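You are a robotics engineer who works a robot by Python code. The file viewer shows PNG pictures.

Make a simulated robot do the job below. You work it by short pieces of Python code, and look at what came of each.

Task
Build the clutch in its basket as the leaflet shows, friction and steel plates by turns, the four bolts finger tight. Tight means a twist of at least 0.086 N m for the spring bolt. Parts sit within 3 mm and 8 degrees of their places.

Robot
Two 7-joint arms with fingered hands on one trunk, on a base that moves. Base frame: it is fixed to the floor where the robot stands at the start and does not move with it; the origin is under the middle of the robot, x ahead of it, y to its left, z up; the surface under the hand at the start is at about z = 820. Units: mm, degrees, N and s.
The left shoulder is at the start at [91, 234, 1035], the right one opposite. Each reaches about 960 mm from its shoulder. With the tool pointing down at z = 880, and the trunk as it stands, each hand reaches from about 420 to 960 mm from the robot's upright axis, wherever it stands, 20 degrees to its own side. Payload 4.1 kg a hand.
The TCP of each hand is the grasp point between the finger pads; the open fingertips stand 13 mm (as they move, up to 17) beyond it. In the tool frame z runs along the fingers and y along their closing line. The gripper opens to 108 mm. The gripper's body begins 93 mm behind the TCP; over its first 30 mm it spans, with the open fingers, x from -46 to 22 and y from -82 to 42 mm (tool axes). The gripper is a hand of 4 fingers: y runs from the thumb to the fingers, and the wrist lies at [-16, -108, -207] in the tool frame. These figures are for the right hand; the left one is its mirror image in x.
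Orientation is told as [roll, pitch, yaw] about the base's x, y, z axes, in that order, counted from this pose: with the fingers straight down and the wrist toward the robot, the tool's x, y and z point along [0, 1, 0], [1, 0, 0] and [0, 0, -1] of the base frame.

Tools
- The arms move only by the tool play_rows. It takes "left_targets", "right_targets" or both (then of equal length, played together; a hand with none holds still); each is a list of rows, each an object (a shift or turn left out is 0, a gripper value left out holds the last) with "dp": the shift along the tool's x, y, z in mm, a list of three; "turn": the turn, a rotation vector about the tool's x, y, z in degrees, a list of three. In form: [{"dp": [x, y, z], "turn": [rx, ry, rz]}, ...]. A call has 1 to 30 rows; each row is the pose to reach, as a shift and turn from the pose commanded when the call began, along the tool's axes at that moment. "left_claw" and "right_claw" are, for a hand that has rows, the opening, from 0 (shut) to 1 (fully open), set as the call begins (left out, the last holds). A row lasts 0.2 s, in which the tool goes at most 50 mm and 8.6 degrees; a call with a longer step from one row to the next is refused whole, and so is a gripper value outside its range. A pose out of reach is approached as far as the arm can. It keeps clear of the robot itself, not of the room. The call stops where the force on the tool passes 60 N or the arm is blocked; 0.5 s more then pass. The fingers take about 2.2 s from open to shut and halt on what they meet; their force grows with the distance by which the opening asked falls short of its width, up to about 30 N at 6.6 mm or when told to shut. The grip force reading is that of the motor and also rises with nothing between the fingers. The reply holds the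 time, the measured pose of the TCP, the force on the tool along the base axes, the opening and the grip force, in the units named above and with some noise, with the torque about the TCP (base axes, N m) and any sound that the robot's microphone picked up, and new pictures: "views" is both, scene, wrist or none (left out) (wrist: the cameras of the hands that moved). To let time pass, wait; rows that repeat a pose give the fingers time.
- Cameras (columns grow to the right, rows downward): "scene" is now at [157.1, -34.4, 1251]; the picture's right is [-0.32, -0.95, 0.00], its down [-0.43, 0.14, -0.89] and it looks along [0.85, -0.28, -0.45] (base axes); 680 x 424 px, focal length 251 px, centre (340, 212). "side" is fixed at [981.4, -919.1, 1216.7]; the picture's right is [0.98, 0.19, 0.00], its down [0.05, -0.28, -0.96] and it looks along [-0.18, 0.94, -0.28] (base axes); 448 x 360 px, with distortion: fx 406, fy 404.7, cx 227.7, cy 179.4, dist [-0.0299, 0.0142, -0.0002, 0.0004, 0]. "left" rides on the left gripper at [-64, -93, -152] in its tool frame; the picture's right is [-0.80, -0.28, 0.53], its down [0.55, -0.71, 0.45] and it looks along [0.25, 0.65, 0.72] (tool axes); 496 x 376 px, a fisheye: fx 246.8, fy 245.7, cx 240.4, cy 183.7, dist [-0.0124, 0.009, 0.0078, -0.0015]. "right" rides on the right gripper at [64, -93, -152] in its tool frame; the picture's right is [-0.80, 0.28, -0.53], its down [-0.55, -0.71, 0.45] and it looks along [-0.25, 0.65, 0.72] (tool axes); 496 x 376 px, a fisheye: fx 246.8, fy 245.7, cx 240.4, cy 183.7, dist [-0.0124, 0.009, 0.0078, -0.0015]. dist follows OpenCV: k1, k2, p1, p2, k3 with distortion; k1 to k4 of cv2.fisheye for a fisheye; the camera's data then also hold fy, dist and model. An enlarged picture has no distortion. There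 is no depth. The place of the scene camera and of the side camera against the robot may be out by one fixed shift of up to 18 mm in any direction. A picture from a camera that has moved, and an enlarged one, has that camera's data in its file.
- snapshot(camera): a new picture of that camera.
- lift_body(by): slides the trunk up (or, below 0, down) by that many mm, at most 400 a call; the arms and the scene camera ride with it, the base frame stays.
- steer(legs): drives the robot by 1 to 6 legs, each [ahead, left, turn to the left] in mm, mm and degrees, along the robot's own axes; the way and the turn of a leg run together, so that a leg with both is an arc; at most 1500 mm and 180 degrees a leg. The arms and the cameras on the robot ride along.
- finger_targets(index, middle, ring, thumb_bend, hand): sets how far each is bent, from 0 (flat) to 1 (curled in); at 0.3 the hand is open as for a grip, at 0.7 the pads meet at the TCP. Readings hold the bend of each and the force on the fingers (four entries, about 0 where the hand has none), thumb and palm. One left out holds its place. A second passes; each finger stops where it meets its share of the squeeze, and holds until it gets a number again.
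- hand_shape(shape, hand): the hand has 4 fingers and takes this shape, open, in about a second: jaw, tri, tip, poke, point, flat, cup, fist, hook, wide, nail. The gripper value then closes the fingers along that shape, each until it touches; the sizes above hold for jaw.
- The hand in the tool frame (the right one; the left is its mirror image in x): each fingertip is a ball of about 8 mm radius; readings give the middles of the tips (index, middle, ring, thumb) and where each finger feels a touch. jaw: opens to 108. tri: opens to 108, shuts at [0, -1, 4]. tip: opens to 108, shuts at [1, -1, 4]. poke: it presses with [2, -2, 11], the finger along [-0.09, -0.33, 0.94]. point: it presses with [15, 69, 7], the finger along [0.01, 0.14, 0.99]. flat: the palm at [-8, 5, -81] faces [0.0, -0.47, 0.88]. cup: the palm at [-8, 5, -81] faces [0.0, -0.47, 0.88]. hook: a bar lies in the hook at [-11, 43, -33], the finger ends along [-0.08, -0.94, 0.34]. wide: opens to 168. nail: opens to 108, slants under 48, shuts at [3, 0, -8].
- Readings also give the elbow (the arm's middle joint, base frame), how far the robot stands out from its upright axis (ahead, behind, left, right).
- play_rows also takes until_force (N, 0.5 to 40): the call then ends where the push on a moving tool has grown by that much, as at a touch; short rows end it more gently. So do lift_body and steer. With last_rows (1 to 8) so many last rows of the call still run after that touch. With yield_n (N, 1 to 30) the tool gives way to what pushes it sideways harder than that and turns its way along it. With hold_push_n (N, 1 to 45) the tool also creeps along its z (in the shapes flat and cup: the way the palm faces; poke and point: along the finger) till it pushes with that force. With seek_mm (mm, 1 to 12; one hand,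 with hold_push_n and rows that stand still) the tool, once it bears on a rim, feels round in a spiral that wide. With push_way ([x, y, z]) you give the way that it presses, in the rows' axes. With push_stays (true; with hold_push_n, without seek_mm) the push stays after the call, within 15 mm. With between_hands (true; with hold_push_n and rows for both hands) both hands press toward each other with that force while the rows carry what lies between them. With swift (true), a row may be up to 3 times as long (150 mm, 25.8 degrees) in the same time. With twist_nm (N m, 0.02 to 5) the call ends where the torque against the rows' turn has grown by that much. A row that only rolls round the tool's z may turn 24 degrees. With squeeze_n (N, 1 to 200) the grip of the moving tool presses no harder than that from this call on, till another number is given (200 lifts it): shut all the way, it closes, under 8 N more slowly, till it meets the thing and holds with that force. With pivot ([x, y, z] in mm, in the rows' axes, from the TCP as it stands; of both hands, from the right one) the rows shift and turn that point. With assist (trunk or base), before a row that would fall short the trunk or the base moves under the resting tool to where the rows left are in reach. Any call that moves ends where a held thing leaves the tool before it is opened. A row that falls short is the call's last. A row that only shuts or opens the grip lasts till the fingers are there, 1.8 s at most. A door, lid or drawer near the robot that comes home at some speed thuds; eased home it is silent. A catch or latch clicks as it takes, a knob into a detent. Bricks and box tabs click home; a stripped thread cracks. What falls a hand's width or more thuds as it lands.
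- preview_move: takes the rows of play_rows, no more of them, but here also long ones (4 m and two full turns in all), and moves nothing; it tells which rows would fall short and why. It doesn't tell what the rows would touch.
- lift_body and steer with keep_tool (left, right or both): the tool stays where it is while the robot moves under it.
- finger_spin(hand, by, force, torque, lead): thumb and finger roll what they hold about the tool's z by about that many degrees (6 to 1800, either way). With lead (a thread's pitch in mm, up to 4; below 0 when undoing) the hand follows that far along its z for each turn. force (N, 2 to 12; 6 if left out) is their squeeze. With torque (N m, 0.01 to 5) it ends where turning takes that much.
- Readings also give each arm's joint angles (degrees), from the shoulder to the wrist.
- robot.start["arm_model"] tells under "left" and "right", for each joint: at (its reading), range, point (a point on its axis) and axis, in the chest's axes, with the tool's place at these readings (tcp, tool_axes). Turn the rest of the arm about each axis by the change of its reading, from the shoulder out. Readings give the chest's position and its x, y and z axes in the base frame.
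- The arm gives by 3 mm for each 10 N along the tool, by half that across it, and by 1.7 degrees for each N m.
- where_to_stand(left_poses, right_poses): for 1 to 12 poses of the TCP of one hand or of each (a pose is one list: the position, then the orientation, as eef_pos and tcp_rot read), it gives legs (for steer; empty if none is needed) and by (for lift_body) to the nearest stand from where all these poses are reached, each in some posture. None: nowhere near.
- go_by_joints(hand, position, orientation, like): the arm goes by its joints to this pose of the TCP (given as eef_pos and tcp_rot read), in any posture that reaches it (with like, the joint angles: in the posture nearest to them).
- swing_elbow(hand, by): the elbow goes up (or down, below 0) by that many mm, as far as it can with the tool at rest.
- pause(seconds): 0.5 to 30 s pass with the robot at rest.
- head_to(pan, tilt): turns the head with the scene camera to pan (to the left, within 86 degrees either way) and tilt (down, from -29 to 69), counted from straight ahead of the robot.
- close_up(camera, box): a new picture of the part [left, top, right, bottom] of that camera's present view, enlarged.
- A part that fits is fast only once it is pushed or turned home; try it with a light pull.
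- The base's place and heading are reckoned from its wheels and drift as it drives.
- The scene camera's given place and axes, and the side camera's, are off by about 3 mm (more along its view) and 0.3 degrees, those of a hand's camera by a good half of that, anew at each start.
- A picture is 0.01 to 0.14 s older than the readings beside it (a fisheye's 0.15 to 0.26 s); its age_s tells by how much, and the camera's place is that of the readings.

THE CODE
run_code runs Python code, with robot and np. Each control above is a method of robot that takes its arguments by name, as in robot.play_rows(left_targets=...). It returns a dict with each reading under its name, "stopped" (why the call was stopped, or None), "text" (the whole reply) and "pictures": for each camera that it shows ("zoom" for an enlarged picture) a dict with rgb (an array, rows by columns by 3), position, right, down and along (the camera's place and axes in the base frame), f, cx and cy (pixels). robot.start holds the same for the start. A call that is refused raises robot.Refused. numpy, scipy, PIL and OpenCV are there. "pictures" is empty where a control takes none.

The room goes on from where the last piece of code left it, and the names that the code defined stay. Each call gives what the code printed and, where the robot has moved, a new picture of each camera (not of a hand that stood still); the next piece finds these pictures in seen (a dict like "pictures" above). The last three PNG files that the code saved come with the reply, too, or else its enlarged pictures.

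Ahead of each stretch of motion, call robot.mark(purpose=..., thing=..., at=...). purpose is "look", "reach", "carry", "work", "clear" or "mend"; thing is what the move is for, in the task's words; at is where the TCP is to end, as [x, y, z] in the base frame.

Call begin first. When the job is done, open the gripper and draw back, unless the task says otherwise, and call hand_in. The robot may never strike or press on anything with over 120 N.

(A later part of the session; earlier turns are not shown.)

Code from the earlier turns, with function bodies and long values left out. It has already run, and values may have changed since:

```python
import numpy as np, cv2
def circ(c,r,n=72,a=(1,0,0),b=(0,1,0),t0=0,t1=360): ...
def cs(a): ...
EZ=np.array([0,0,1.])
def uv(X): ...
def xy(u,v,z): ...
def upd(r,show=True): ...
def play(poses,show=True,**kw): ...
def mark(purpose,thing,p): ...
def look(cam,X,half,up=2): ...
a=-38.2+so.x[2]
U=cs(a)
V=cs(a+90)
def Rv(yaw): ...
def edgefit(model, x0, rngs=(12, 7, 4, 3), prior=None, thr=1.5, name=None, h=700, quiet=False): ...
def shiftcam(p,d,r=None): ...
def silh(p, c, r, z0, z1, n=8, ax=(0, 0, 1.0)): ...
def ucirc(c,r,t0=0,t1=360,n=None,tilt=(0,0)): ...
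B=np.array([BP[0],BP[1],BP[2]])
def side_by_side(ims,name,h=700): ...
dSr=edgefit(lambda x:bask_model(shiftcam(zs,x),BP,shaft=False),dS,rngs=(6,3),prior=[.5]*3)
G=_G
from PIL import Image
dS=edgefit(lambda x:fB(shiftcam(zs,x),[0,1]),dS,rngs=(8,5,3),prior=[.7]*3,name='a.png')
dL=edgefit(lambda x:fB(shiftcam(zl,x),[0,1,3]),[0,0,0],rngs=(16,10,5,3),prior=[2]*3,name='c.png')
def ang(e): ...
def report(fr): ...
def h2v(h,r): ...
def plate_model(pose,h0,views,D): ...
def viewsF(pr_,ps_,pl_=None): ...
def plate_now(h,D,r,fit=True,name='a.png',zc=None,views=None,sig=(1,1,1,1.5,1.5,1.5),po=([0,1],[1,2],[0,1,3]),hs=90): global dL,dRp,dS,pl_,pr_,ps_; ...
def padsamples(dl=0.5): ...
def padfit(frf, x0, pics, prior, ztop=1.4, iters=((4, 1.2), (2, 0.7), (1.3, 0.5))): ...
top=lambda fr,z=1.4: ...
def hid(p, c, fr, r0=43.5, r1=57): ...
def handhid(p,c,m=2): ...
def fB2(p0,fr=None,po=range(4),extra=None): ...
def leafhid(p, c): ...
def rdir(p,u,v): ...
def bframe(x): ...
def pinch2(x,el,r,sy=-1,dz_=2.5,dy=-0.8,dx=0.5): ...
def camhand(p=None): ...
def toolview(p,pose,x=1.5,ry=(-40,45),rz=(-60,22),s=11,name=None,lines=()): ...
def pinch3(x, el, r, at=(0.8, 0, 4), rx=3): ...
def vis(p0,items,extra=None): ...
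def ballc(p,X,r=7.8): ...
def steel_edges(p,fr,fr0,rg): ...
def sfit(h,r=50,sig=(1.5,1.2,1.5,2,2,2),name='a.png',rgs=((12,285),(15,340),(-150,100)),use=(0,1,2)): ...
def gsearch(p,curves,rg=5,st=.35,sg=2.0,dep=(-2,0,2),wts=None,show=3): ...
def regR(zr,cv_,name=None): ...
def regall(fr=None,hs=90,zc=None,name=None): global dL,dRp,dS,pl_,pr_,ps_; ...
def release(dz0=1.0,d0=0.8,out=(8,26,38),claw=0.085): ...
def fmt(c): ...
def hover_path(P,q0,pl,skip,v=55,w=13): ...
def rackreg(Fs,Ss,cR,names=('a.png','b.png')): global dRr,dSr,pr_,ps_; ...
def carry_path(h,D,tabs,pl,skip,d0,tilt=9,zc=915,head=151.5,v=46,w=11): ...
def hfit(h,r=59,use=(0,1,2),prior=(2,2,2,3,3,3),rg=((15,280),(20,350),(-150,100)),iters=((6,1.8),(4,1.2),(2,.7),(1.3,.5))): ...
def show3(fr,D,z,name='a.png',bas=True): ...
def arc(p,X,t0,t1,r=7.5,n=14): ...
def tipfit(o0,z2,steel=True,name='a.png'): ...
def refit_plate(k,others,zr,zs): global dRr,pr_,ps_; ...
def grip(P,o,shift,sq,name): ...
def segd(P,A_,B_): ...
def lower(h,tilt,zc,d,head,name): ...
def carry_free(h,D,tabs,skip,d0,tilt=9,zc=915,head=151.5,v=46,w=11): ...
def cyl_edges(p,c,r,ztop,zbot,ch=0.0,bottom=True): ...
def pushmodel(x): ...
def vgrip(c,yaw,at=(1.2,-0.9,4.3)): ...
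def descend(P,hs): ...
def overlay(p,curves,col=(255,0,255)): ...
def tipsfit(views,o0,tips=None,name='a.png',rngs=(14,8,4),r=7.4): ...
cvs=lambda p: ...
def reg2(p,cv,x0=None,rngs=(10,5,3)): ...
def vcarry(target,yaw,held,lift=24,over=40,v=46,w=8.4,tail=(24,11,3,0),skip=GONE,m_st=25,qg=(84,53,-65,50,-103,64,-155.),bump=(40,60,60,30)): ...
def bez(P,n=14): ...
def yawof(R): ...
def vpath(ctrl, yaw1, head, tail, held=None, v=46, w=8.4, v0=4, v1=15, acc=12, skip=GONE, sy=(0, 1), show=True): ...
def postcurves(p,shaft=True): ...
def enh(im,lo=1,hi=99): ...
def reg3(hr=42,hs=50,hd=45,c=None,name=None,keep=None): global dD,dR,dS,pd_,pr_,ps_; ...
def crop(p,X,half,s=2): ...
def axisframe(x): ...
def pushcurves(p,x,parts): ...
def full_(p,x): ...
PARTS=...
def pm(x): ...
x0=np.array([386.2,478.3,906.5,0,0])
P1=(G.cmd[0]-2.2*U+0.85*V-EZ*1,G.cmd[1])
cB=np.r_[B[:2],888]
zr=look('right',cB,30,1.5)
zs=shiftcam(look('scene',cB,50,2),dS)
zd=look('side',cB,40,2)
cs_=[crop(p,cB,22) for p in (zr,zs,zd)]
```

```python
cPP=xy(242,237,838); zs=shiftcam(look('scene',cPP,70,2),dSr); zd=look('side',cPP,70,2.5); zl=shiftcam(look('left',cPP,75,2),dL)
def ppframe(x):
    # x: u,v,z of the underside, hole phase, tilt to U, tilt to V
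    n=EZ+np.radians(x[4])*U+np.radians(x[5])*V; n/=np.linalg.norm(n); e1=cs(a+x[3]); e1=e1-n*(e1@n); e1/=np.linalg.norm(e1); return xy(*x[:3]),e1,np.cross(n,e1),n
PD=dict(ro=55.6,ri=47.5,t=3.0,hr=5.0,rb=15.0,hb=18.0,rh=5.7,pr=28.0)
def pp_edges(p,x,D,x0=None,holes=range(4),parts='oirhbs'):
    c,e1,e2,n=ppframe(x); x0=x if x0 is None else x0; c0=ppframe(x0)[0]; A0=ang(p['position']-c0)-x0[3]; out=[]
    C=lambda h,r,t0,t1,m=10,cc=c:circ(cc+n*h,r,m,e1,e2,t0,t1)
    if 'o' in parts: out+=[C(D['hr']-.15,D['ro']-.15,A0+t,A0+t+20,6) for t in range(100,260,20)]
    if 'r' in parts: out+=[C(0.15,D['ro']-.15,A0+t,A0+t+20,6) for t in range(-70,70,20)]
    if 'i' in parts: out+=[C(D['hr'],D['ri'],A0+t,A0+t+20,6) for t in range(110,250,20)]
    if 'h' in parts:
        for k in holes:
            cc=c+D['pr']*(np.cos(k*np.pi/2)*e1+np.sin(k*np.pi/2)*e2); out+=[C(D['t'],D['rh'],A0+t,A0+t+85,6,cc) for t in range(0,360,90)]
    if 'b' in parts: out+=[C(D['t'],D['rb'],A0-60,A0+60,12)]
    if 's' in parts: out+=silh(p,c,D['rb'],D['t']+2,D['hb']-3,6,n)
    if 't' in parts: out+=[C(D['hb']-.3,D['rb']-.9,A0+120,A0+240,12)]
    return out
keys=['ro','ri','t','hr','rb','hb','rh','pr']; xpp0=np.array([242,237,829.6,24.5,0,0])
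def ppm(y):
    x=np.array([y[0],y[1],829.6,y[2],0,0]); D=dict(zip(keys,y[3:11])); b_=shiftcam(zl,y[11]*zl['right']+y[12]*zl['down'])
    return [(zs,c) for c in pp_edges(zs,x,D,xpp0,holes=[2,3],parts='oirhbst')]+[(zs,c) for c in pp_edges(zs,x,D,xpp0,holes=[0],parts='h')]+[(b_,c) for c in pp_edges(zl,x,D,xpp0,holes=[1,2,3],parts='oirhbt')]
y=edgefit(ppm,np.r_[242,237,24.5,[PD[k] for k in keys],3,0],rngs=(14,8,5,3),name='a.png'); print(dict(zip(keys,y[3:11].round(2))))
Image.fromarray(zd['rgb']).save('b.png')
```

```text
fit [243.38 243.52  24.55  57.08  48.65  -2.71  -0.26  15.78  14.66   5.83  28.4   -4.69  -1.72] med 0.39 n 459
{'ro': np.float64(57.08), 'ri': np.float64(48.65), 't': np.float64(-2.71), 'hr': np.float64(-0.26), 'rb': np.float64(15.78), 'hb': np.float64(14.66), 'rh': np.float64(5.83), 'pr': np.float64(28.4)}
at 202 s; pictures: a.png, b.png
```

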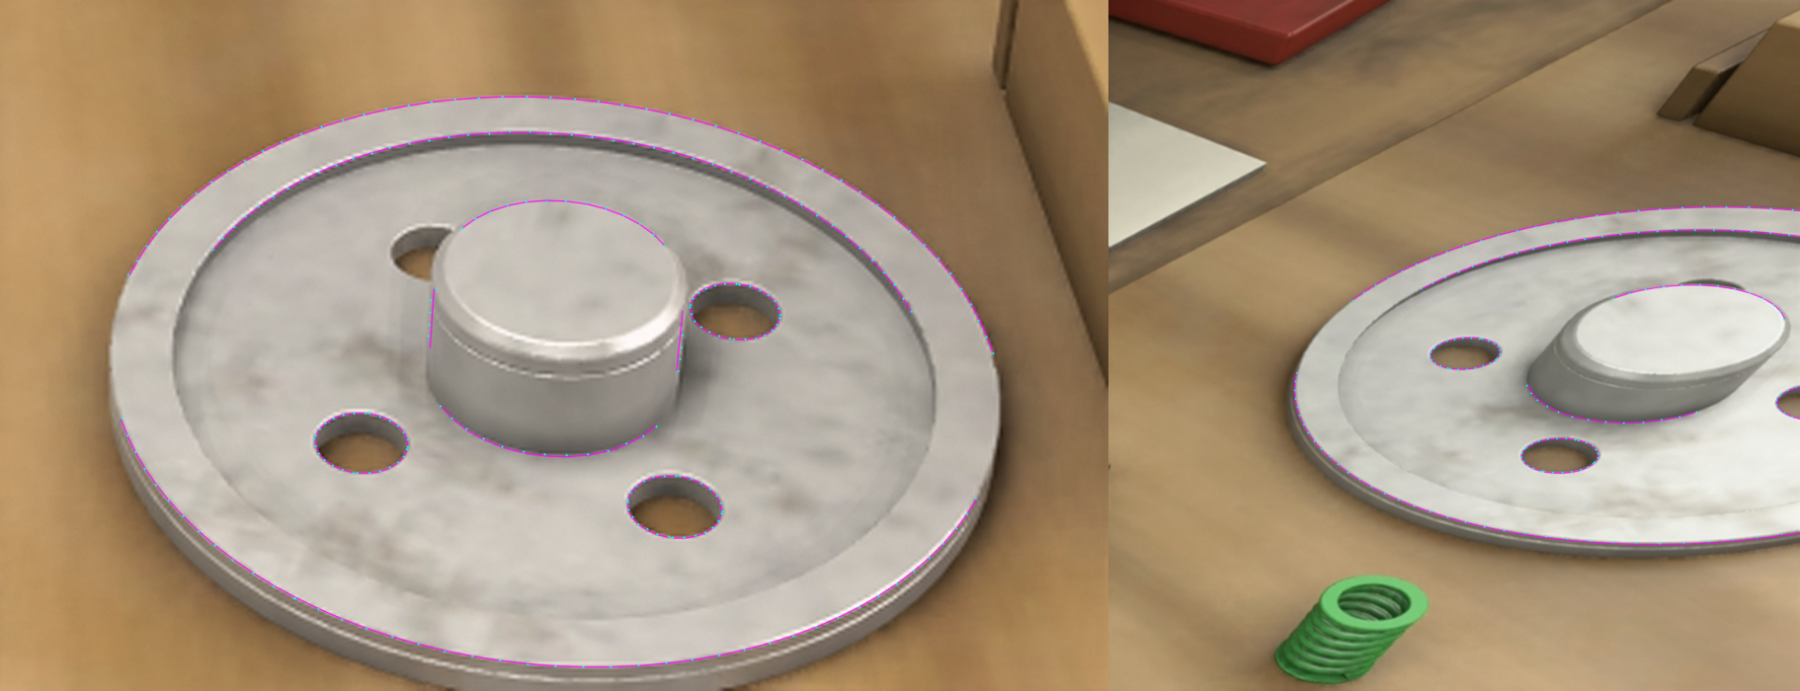

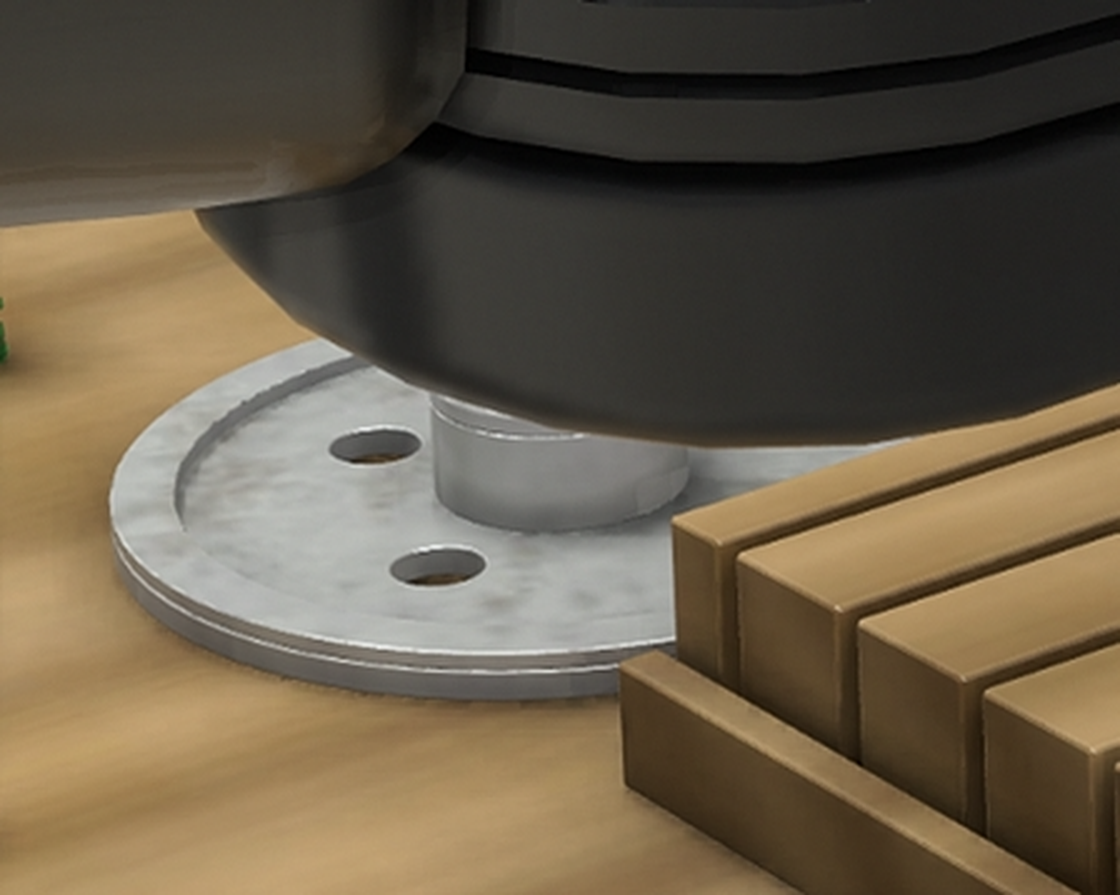

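```python
def ppm(y):
    x=np.array([y[0],y[1],829.6,y[2],0,0]); D=dict(zip(keys,y[3:11])); c,e1,e2,n=ppframe(x); A0=ang(zd['position']-c)-24.5
    out=[(zs,c_) for c_ in pp_edges(zs,x,D,xpp0,holes=[0,2,3],parts='oihbst')]+[(zd,c_) for c_ in pp_edges(zd,x,D,xpp0,holes=[2,3],parts='hb')]
    out+=[(zd,circ(c+n*D['hr'],D['ro']-.15,6,e1,e2,A0+t,A0+t+15)) for t in (-115,-100)]+[(zd,circ(c+n*.15,D['ro']-.15,6,e1,e2,A0+t,A0+t+15)) for t in (-75,-60,-45,-30,-15)]
    return out
y=edgefit(ppm,np.r_[242.2,237,24.55,56.3,48,3.3,5.8,15.55,20.5,5.75,28],rngs=(8,5,3),name='a.png'); PD=dict(zip(keys,y[3:11])); print(dict(zip(keys,y[3:11].round(2)))); xpp=np.array([y[0],y[1],829.6,y[2],0,0])
```

```text
fit [242.   236.48  24.53  56.1   47.78   3.38   5.83  15.54  20.47   5.74  28.  ] med 0.56 n 340
{'ro': np.float64(56.1), 'ri': np.float64(47.78), 't': np.float64(3.38), 'hr': np.float64(5.83), 'rb': np.float64(15.54), 'hb': np.float64(20.47), 'rh': np.float64(5.74), 'pr': np.float64(28.0)}
at 202 s; pictures: a.png
```

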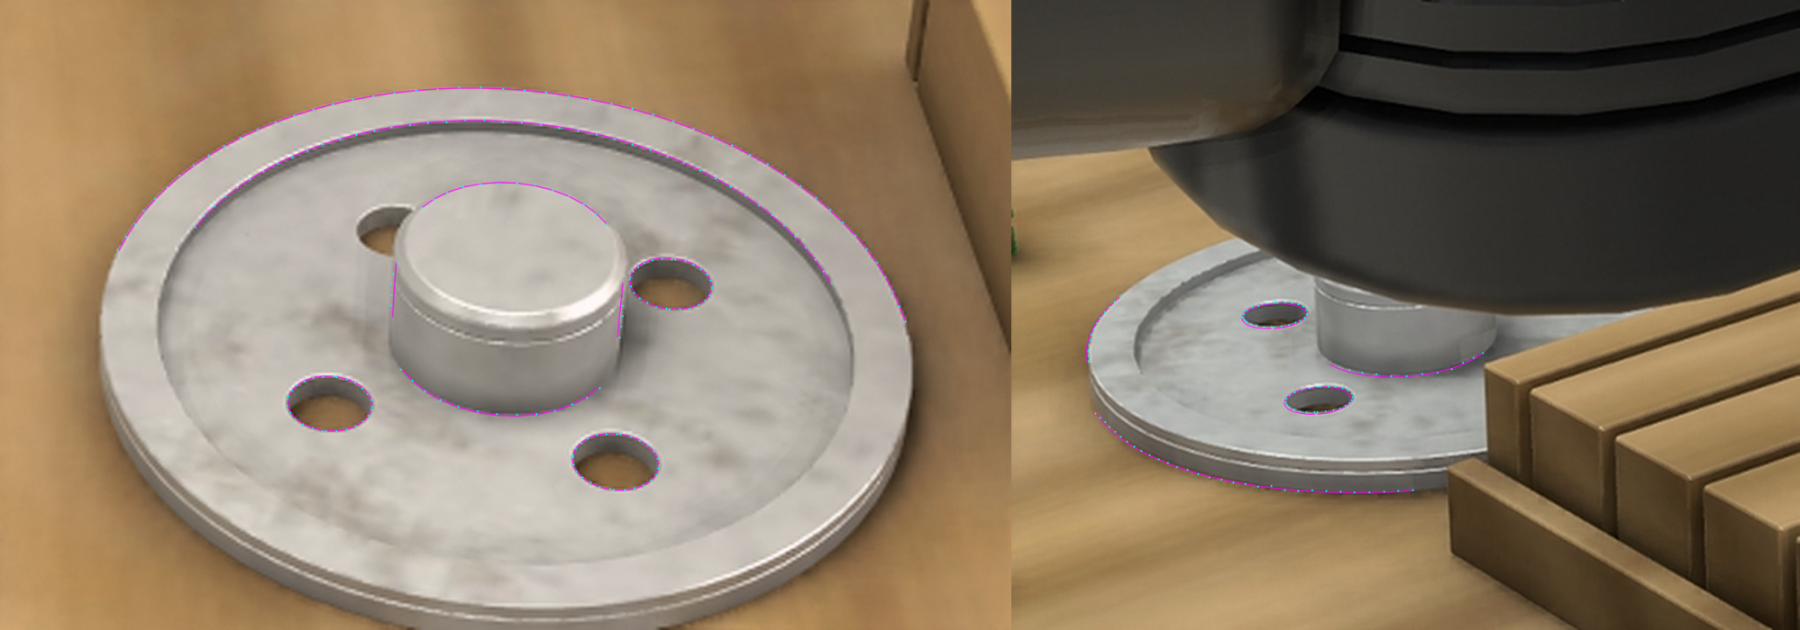

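```python
YP=66.5
PB=vgrip(xy(242.0,236.5,844.8),YP,at=(-0.6,-1.8,5.2))
p0=G.cmd[0]
poses=vpath([p0+EZ*75,xy(345,400,965),xy(270,270,935),PB[0]+EZ*60,PB[0]+EZ*22],YP,[(p0+EZ*22,G.cmd[1])],descend(PB,(10,3,0)),None,v0=6)
```

```text
13 {'ha/table': (9.7, 11.5), 'ha/rack': (31.1, 11.5), 'ha/basket': (15.6, 1.0), 'ha/parts': (-4.6, 11.0)} end q [  81.   53.  -64.  107. -122.  100.  -86.] max err 0.0 elb z 1096.0
[[383, 481, 904], [382, 478, 927], [369, 453, 947], [348, 413, 951], [326, 374, 948], [304, 335, 941], [281, 297, 929], [260, 263, 912], [246, 243, 892], [242, 238, 872], [242, 238, 860], [242, 238, 853], [242, 238, 850]]
at 202 s; pictures: none, as the robot has not moved
```

```python
mark('clear','push piece',G.cmd[0]+EZ*22)
mark('reach','pressure plate',PB[0])
r=play([G.cmd]+poses,right_claw=0.38)
r=robot.pause(seconds=0.5); upd(r)
zs=shiftcam(look('scene',np.r_[B[:2],888],50,2),dS); zd=look('side',np.r_[B[:2],888],40,2)
xq=np.array([384.4,478.9,889.3,0,0]); side_by_side([overlay(c,full_(c,xq)[:3]) for c in (crop(zs,np.r_[B[:2],885],22),crop(zd,np.r_[B[:2],885],22))],'a.png',600)
c_=xy(242,236.5,843); zs=shiftcam(look('scene',c_,62,2),dSr); zr=look('right',c_,62,2); zl=shiftcam(look('left',c_,65,2),dL)
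side_by_side([zs['rgb'][:,250:1100],zr['rgb'],zl['rgb'][200:800]],'b.png',560)
```

```text
t 206.2 stop None | uv [241.9  237.74 850.2 ] rpy [ 0.    0.   66.49] F [1.0, -0.1, 0.7] M [0.04, -0.02, 0.01] w 40.4 ff [0.0, 0.0, 0.0, 0.0, 0.1, 0.0]
   tips [[0.9, 27.8, 3.5], [-9.1, -3.0, -51.3], [-26.7, -8.2, -60.3], [-2.6, -29.6, 2.2]] q [82.2, 53.3, -65.0, 107.4, -121.4, 99.8, -85.2] elb [ 545.   69. 1069.] chest z 1018.3
   >> right joints allow a turn about the tool's z of: [280.0, -70.0]
t 206.7 stop None | uv [241.92 237.88 850.3 ] rpy [ 0.    0.   66.49] F [0.5, 0.6, -0.2] M [0.01, 0.02, -0.02] w 40.4 ff [0.1, 0.1, 0.0, 0.1, 0.0, 0.1]
   tips [[0.9, 27.8, 3.5], [-9.1, -3.0, -51.3], [-26.7, -8.2, -60.3], [-2.6, -29.6, 2.2]] q [82.2, 53.3, -65.0, 107.4, -121.4, 99.8, -85.2] elb [ 545.   69. 1069.] chest z 1018.3
   >> right_mean force: [-0.18, -0.21, 0.45]
at 207 s; pictures: scene, right, side, a.png, b.png
```

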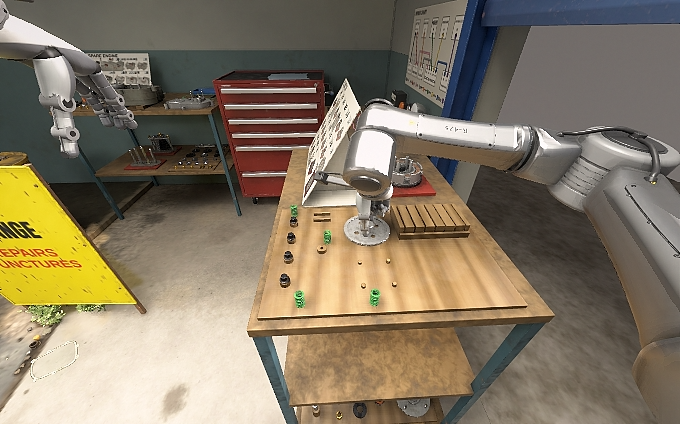

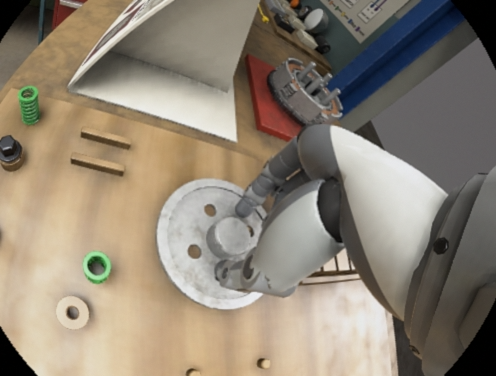

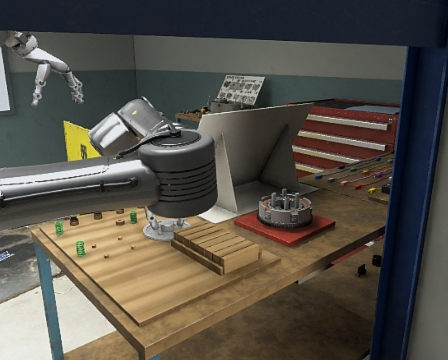

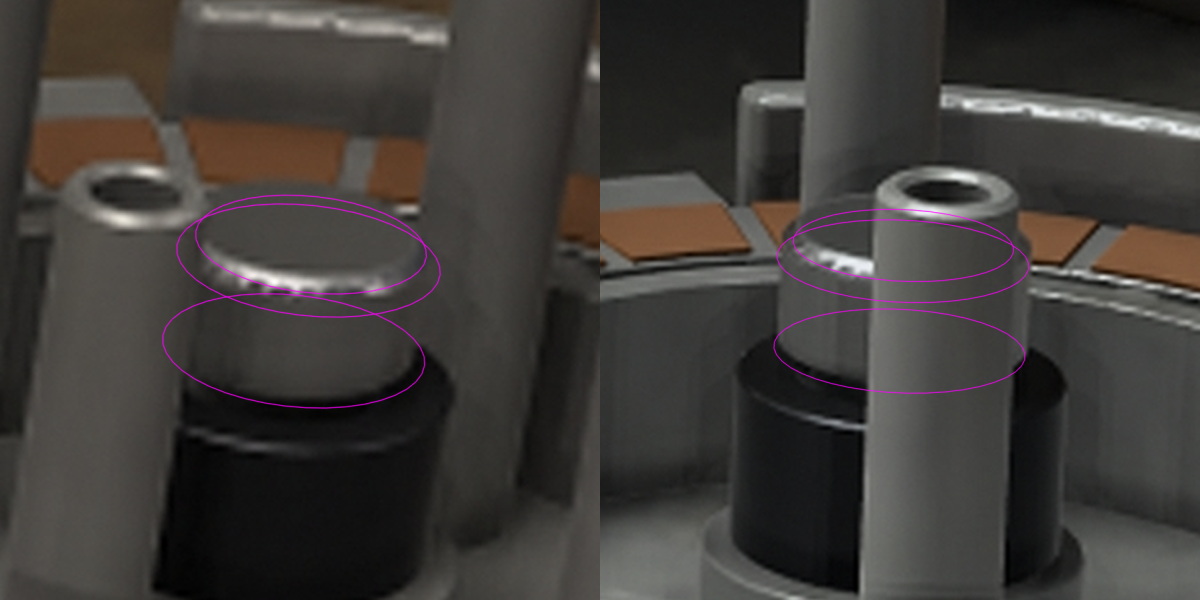

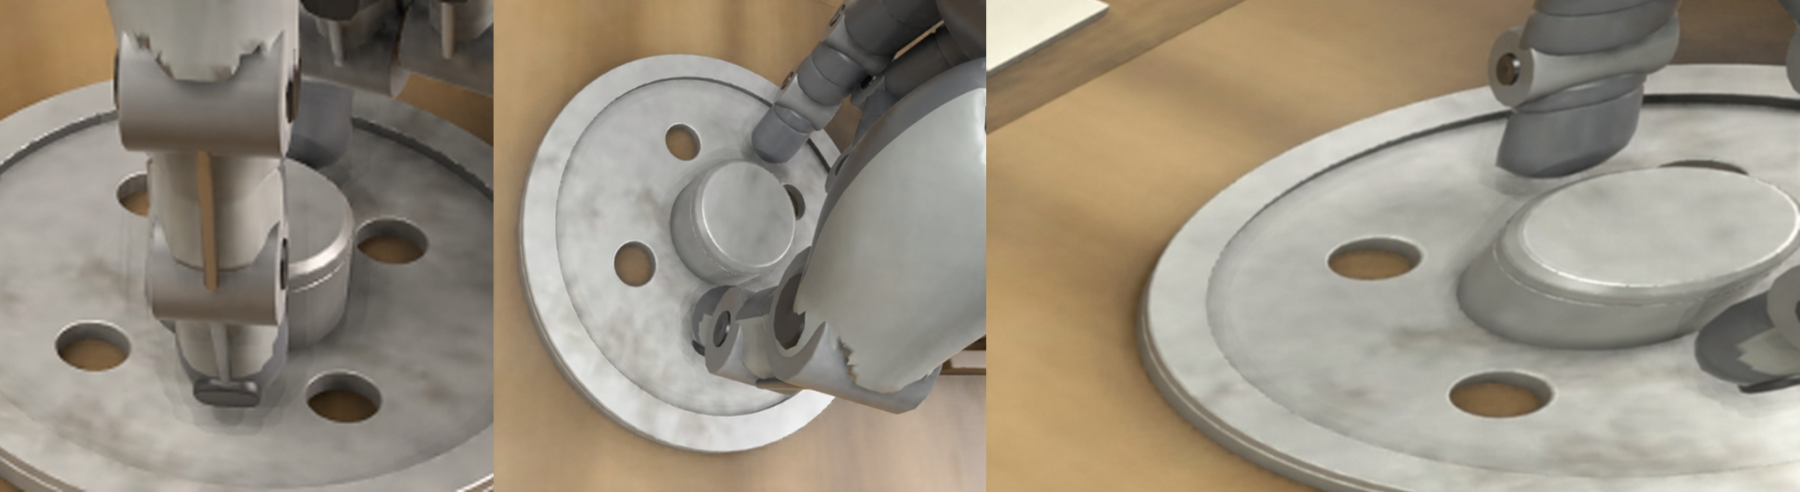

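```python
def regto(p,cv,rg=5,name=None):
    x=gsearch(p,cv,rg=rg,st=.25,sg=2.5,dep=(0,)); x=edgefit(lambda x:[(shiftcam(p,x),c) for c in cv],x,rngs=(5,3),prior=[1.5]*3,quiet=True); print('reg',x.round(2)); return shiftcam(p,x)
zr_=regto(zr,vis(zr,[(0,c) for c in pp_edges(zr,xpp,PD,holes=[1,2],parts='oirh')]))
zl_=regto(zl,vis(zl,[(0,c) for c in pp_edges(zl,xpp,PD,holes=[1,2],parts='oihb')]))
zs_=regto(zs,vis(zs,[(0,c) for c in pp_edges(zs,xpp,PD,holes=[0,2,3],parts='oih')]),rg=1.5)
t=np.array(G.r['right_fingertips']); T_=[G.cmd[0]+G.cmd[1]@np.array([t[k,0],t[k,1],z]) for k,z in ((0,4.2),(3,3.4))]
cs_=[crop(p,xy(242,236.5,843),42,1) for p in (zs_,zl_,zr_)]
side_by_side([overlay(p,pp_edges(p,xpp,PD,parts='hbt')+[ballc(p,X,7.4) for X in T_]) for p in cs_],'a.png',600)
```

```text
gsearch [0.96 2.   0.   0.  ] next [ 0.79  3.   -0.5   0.  ]
reg [ 0.96 -1.27  1.27]
gsearch [ 0.73  5.   -1.5   0.  ] next [ 0.61  4.   -1.    0.  ]
reg [ 3.08 -3.27 -0.88]
gsearch [ 0.98  0.   -0.25  0.  ] next [0.61 1.   0.25 0.  ]
reg [ 0.28  0.17 -0.15]
at 207 s; pictures: a.png
```

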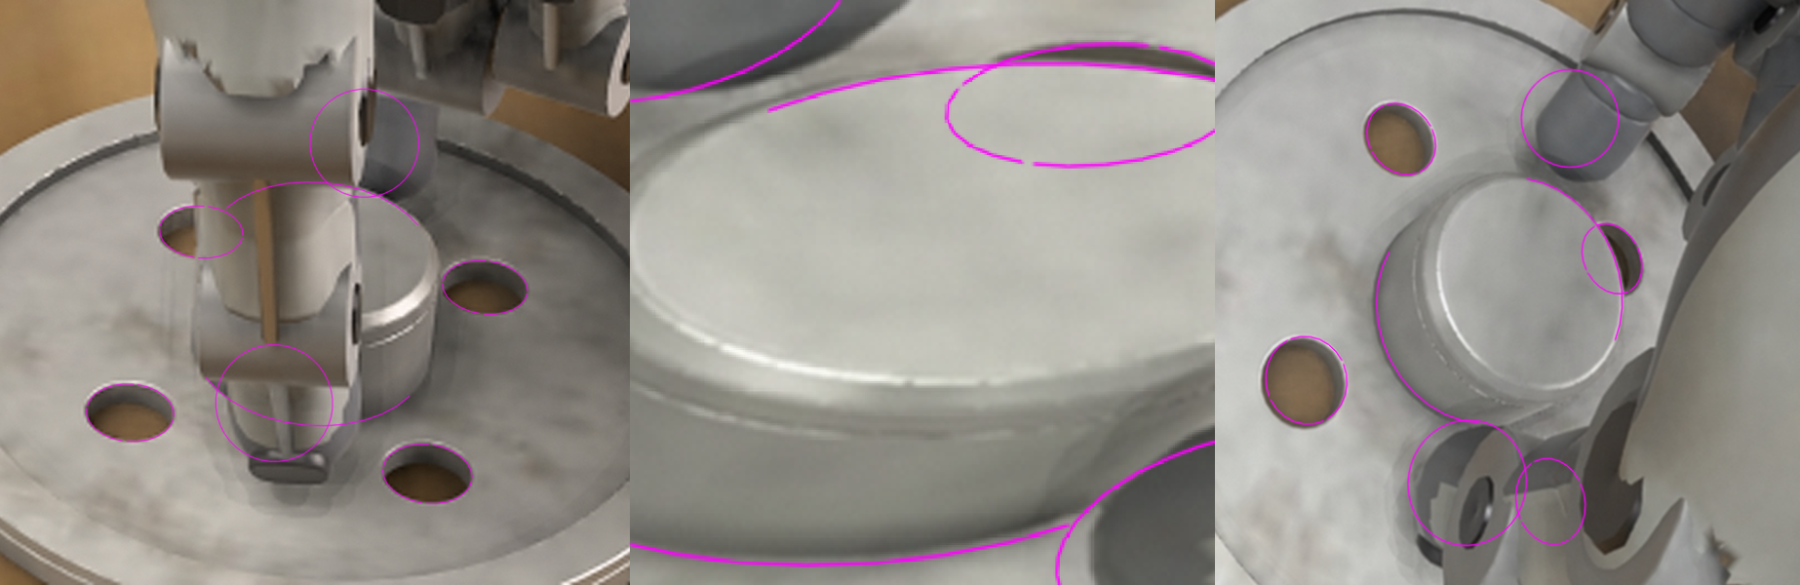

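```python
o=tipsfit([(zs_,3,130,175),(zs_,3,5,50),(zs_,0,-10,55),(zl_,0,30,120),(zl_,3,120,220),(zr_,0,70,180)],[-2.5,-1,.5])
print(G.cmd[1].T@(camhand(zr_)[0]-G.cmd[0]))
```

```text
fit [-2.44 -0.53  0.95] med 0.97 n 67
[ 0.4  -0.31 -0.89]
at 207 s; pictures: a.png
```

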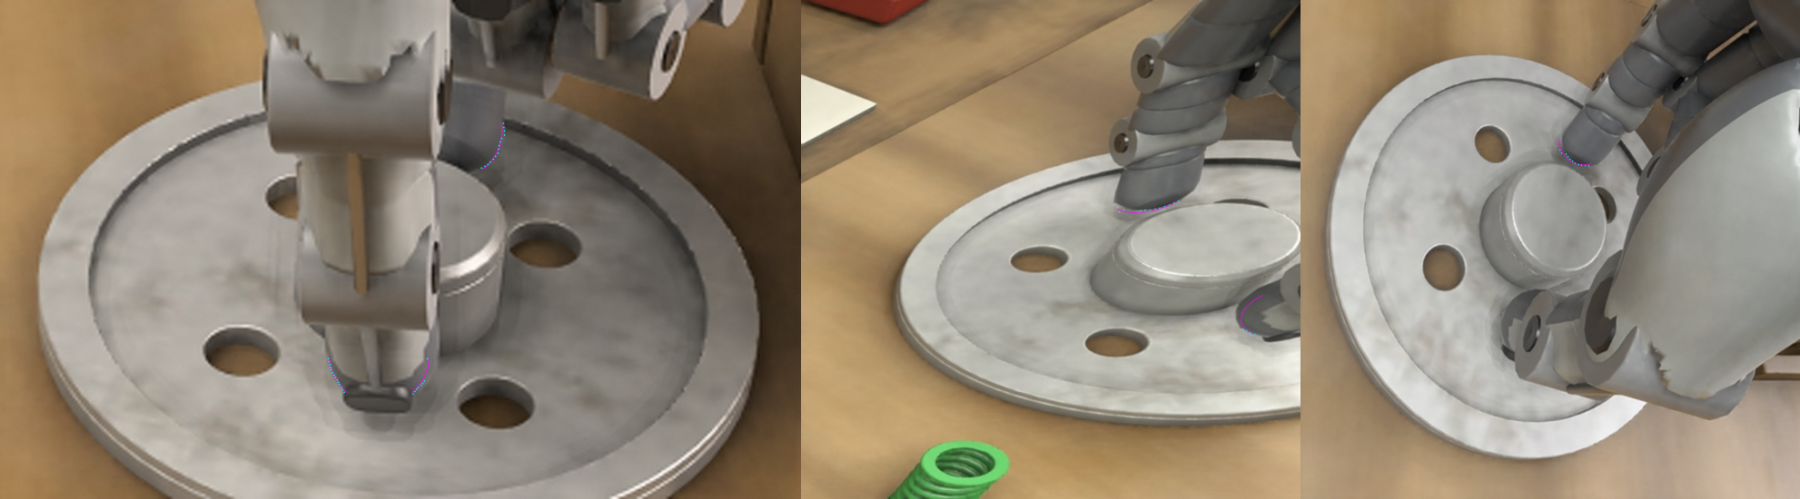

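```python
Pc=(G.cmd[0]+G.cmd[1]@np.array([1.8,-0.6,0]),G.cmd[1])
r=play([Pc],show=False)
r=play([Pc]*3,right_claw=0,squeeze_n=24)
zr=look('right',c_,62,2); zs=shiftcam(look('scene',c_,62,2),dSr); side_by_side([overlay(zs,pp_edges(zs,xpp,PD,parts='oih')),zr['rgb']],'a.png',650)
hp=np.array([[56*np.cos(t),56*np.sin(t),z] for t in np.arange(0,6.28,.08) for z in (20.5,15)]+[[r_*np.cos(t),r_*np.sin(t),20.5] for t in np.arange(0,6.28,.15) for r_ in (20,30,40,48)])
hov=(np.r_[B[:2],903+5.5+20.4]-Rv(YP+22.3)@np.array([-1.5,-1.2,0]),Rv(YP+22.3)); p0=G.cmd[0]
poses=vpath([p0+EZ*50,xy(310,290,945),xy(375,420,965),hov[0]+EZ*28,hov[0]+EZ*10],YP+22.3,[(p0+EZ*10,G.cmd[1])],descend(hov,(3,0)),hp,v=38,v1=9,acc=9)
```

```text
t 209.1 stop None | uv [240.9  237.74 848.1 ] rpy [ 0.    0.1  66.49] F [0.4, 0.4, -0.3] M [0.0, -0.01, 0.01] w 24.8 ff [22.3, 0.0, 0.1, 0.0, 22.5, 0.0]
   tips [[0.4, 20.5, 3.9], [-8.9, -4.3, -60.9], [-26.8, -6.6, -68.7], [-1.3, -21.7, 3.4]] q [82.2, 53.0, -65.1, 107.3, -121.5, 99.8, -85.0] elb [ 541.   69. 1064.] chest z 1018.3
   >> right_mean force: [0.18, -0.03, 0.02] | right_touch: [[0.8, 16.6, 3.7], -, -, [-0.3, -16.4, 3.5]] | right joints allow a turn about the tool's z of: [280.0, -70.0]
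14 {'ha/table': (31.9, 1.0), 'ha/basket': (19.3, 12.5), 'ha/parts': (11.3, 1.0), 'he/table': (22.2, 1.0), 'he/rack': (6.9, 1.5), 'he/basket': (5.4, 12.5), 'he/parts': (1.8, 1.0)} end q [  83.   52.  -58.   49. -109.   69. -159.] max err 0.0 elb z 1099.0
[[240, 239, 858], [244, 241, 874], [255, 253, 892], [274, 273, 910], [295, 300, 924], [314, 329, 935], [332, 360, 944], [349, 391, 950], [364, 424, 953], [375, 452, 952], [381, 472, 948], [383, 480, 939], [383, 480, 932], [383, 480, 929]]
at 209 s; pictures: scene, right, side, a.png
```

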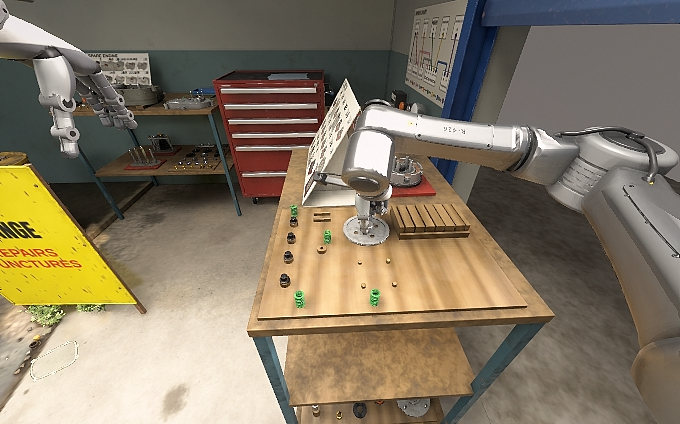

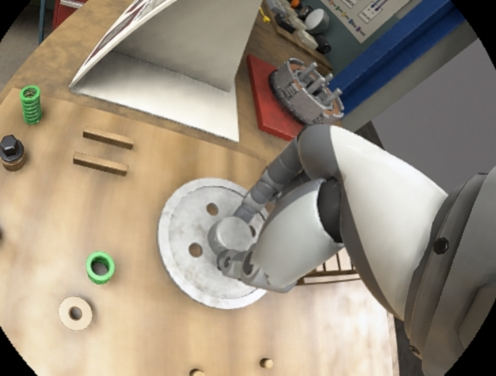

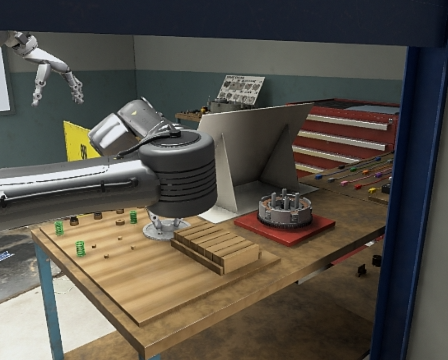

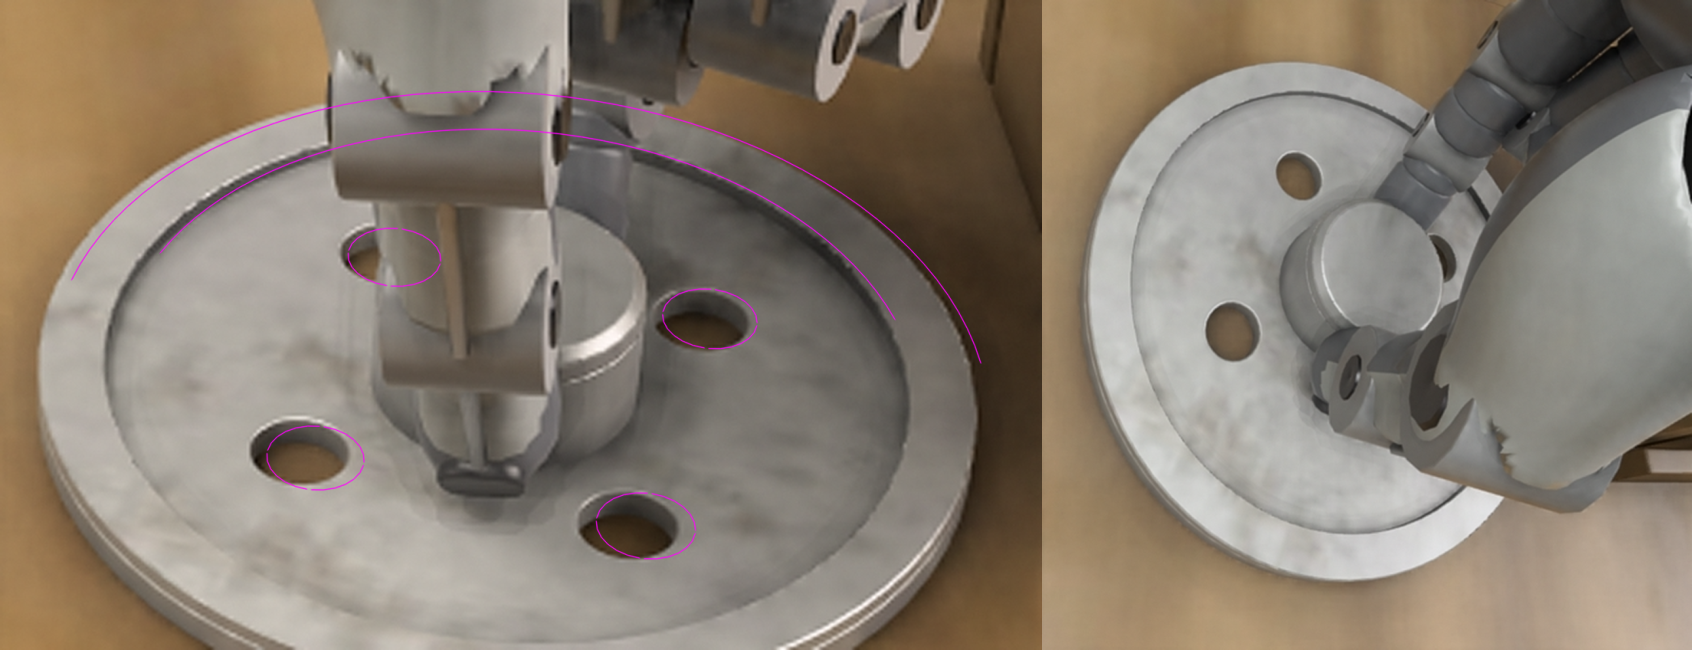

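```python
poses=vpath([p0+EZ*62,xy(290,290,950),xy(375,420,965),hov[0]+EZ*28,hov[0]+EZ*10],YP+21.5,[(p0+EZ*22,G.cmd[1])],descend((hov[0],Rv(YP+21.5)),(3,0)),hp,v=38,v1=9,acc=9)
mark('carry','pressure plate',hov[0])
r=play(poses)
r=robot.pause(seconds=0.5); upd(r)
cB=np.r_[B[:2],900]
zr=look('right',cB,68,2); zs=look('scene',cB,75,2); zd=look('side',cB,72,2.5)
Image.fromarray(zr['rgb']).save('a.png'); Image.fromarray(zs['rgb']).save('b.png'); Image.fromarray(zd['rgb']).save('c.png')
```

```text
14 {'ha/table': (33.1, 1.0), 'ha/basket': (19.4, 12.5), 'ha/parts': (13.0, 1.0), 'he/table': (23.6, 1.0), 'he/rack': (12.9, 1.5), 'he/basket': (5.4, 12.5), 'he/parts': (3.9, 1.0)} end q [  84.   52.  -58.   49. -109.   69. -158.] max err 0.0 elb z 1102.0
[[240, 239, 858], [241, 239, 875], [248, 248, 897], [266, 270, 917], [286, 298, 930], [306, 328, 940], [326, 359, 947], [344, 391, 952], [361, 424, 954], [374, 451, 953], [381, 471, 948], [383, 480, 939], [383, 480, 932], [383, 480, 929]]
t 213.2 stop None | uv [383.36 479.76 928.7 ] rpy [ 0.    0.   87.89] F [0.6, 0.1, -2.1] M [-0.03, -0.02, 0.0] w 24.3 ff [19.9, 0.0, 0.0, 0.1, 20.0, 0.0]
   tips [[0.1, 19.2, 3.5], [-8.7, -1.8, -62.4], [-27.1, -3.5, -70.9], [-0.3, -20.5, 2.7]] q [83.8, 52.7, -58.7, 50.5, -109.0, 69.2, -157.0] elb [ 537.   74. 1078.] chest z 1018.7
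   >> right_touch: [[1.2, 14.9, 4.4], -, -, [0.2, -16.6, 2.4]] | right joints allow a turn about the tool's z of: [70.0, -10.0]
t 213.7 stop None | uv [383.3  479.84 928.7 ] rpy [ 0.    0.   87.89] F [0.2, 0.1, -1.2] M [0.0, -0.01, -0.01] w 24.3 ff [19.7, 0.0, 0.0, 0.0, 19.9, 0.1]
   tips [[0.1, 19.2, 3.5], [-8.7, -1.8, -62.4], [-27.1, -3.5, -70.9], [-0.3, -20.5, 2.7]] q [83.8, 52.7, -58.7, 50.5, -108.9, 69.2, -157.1] elb [ 537.   74. 1078.] chest z 1018.7
   >> right_mean force: [0.0, 0.33, -0.74] | right_touch: [[1.0, 14.7, 4.1], -, -, [0.1, -16.6, 2.9]]
at 214 s; pictures: scene, right, side, a.png, b.png, c.png
```

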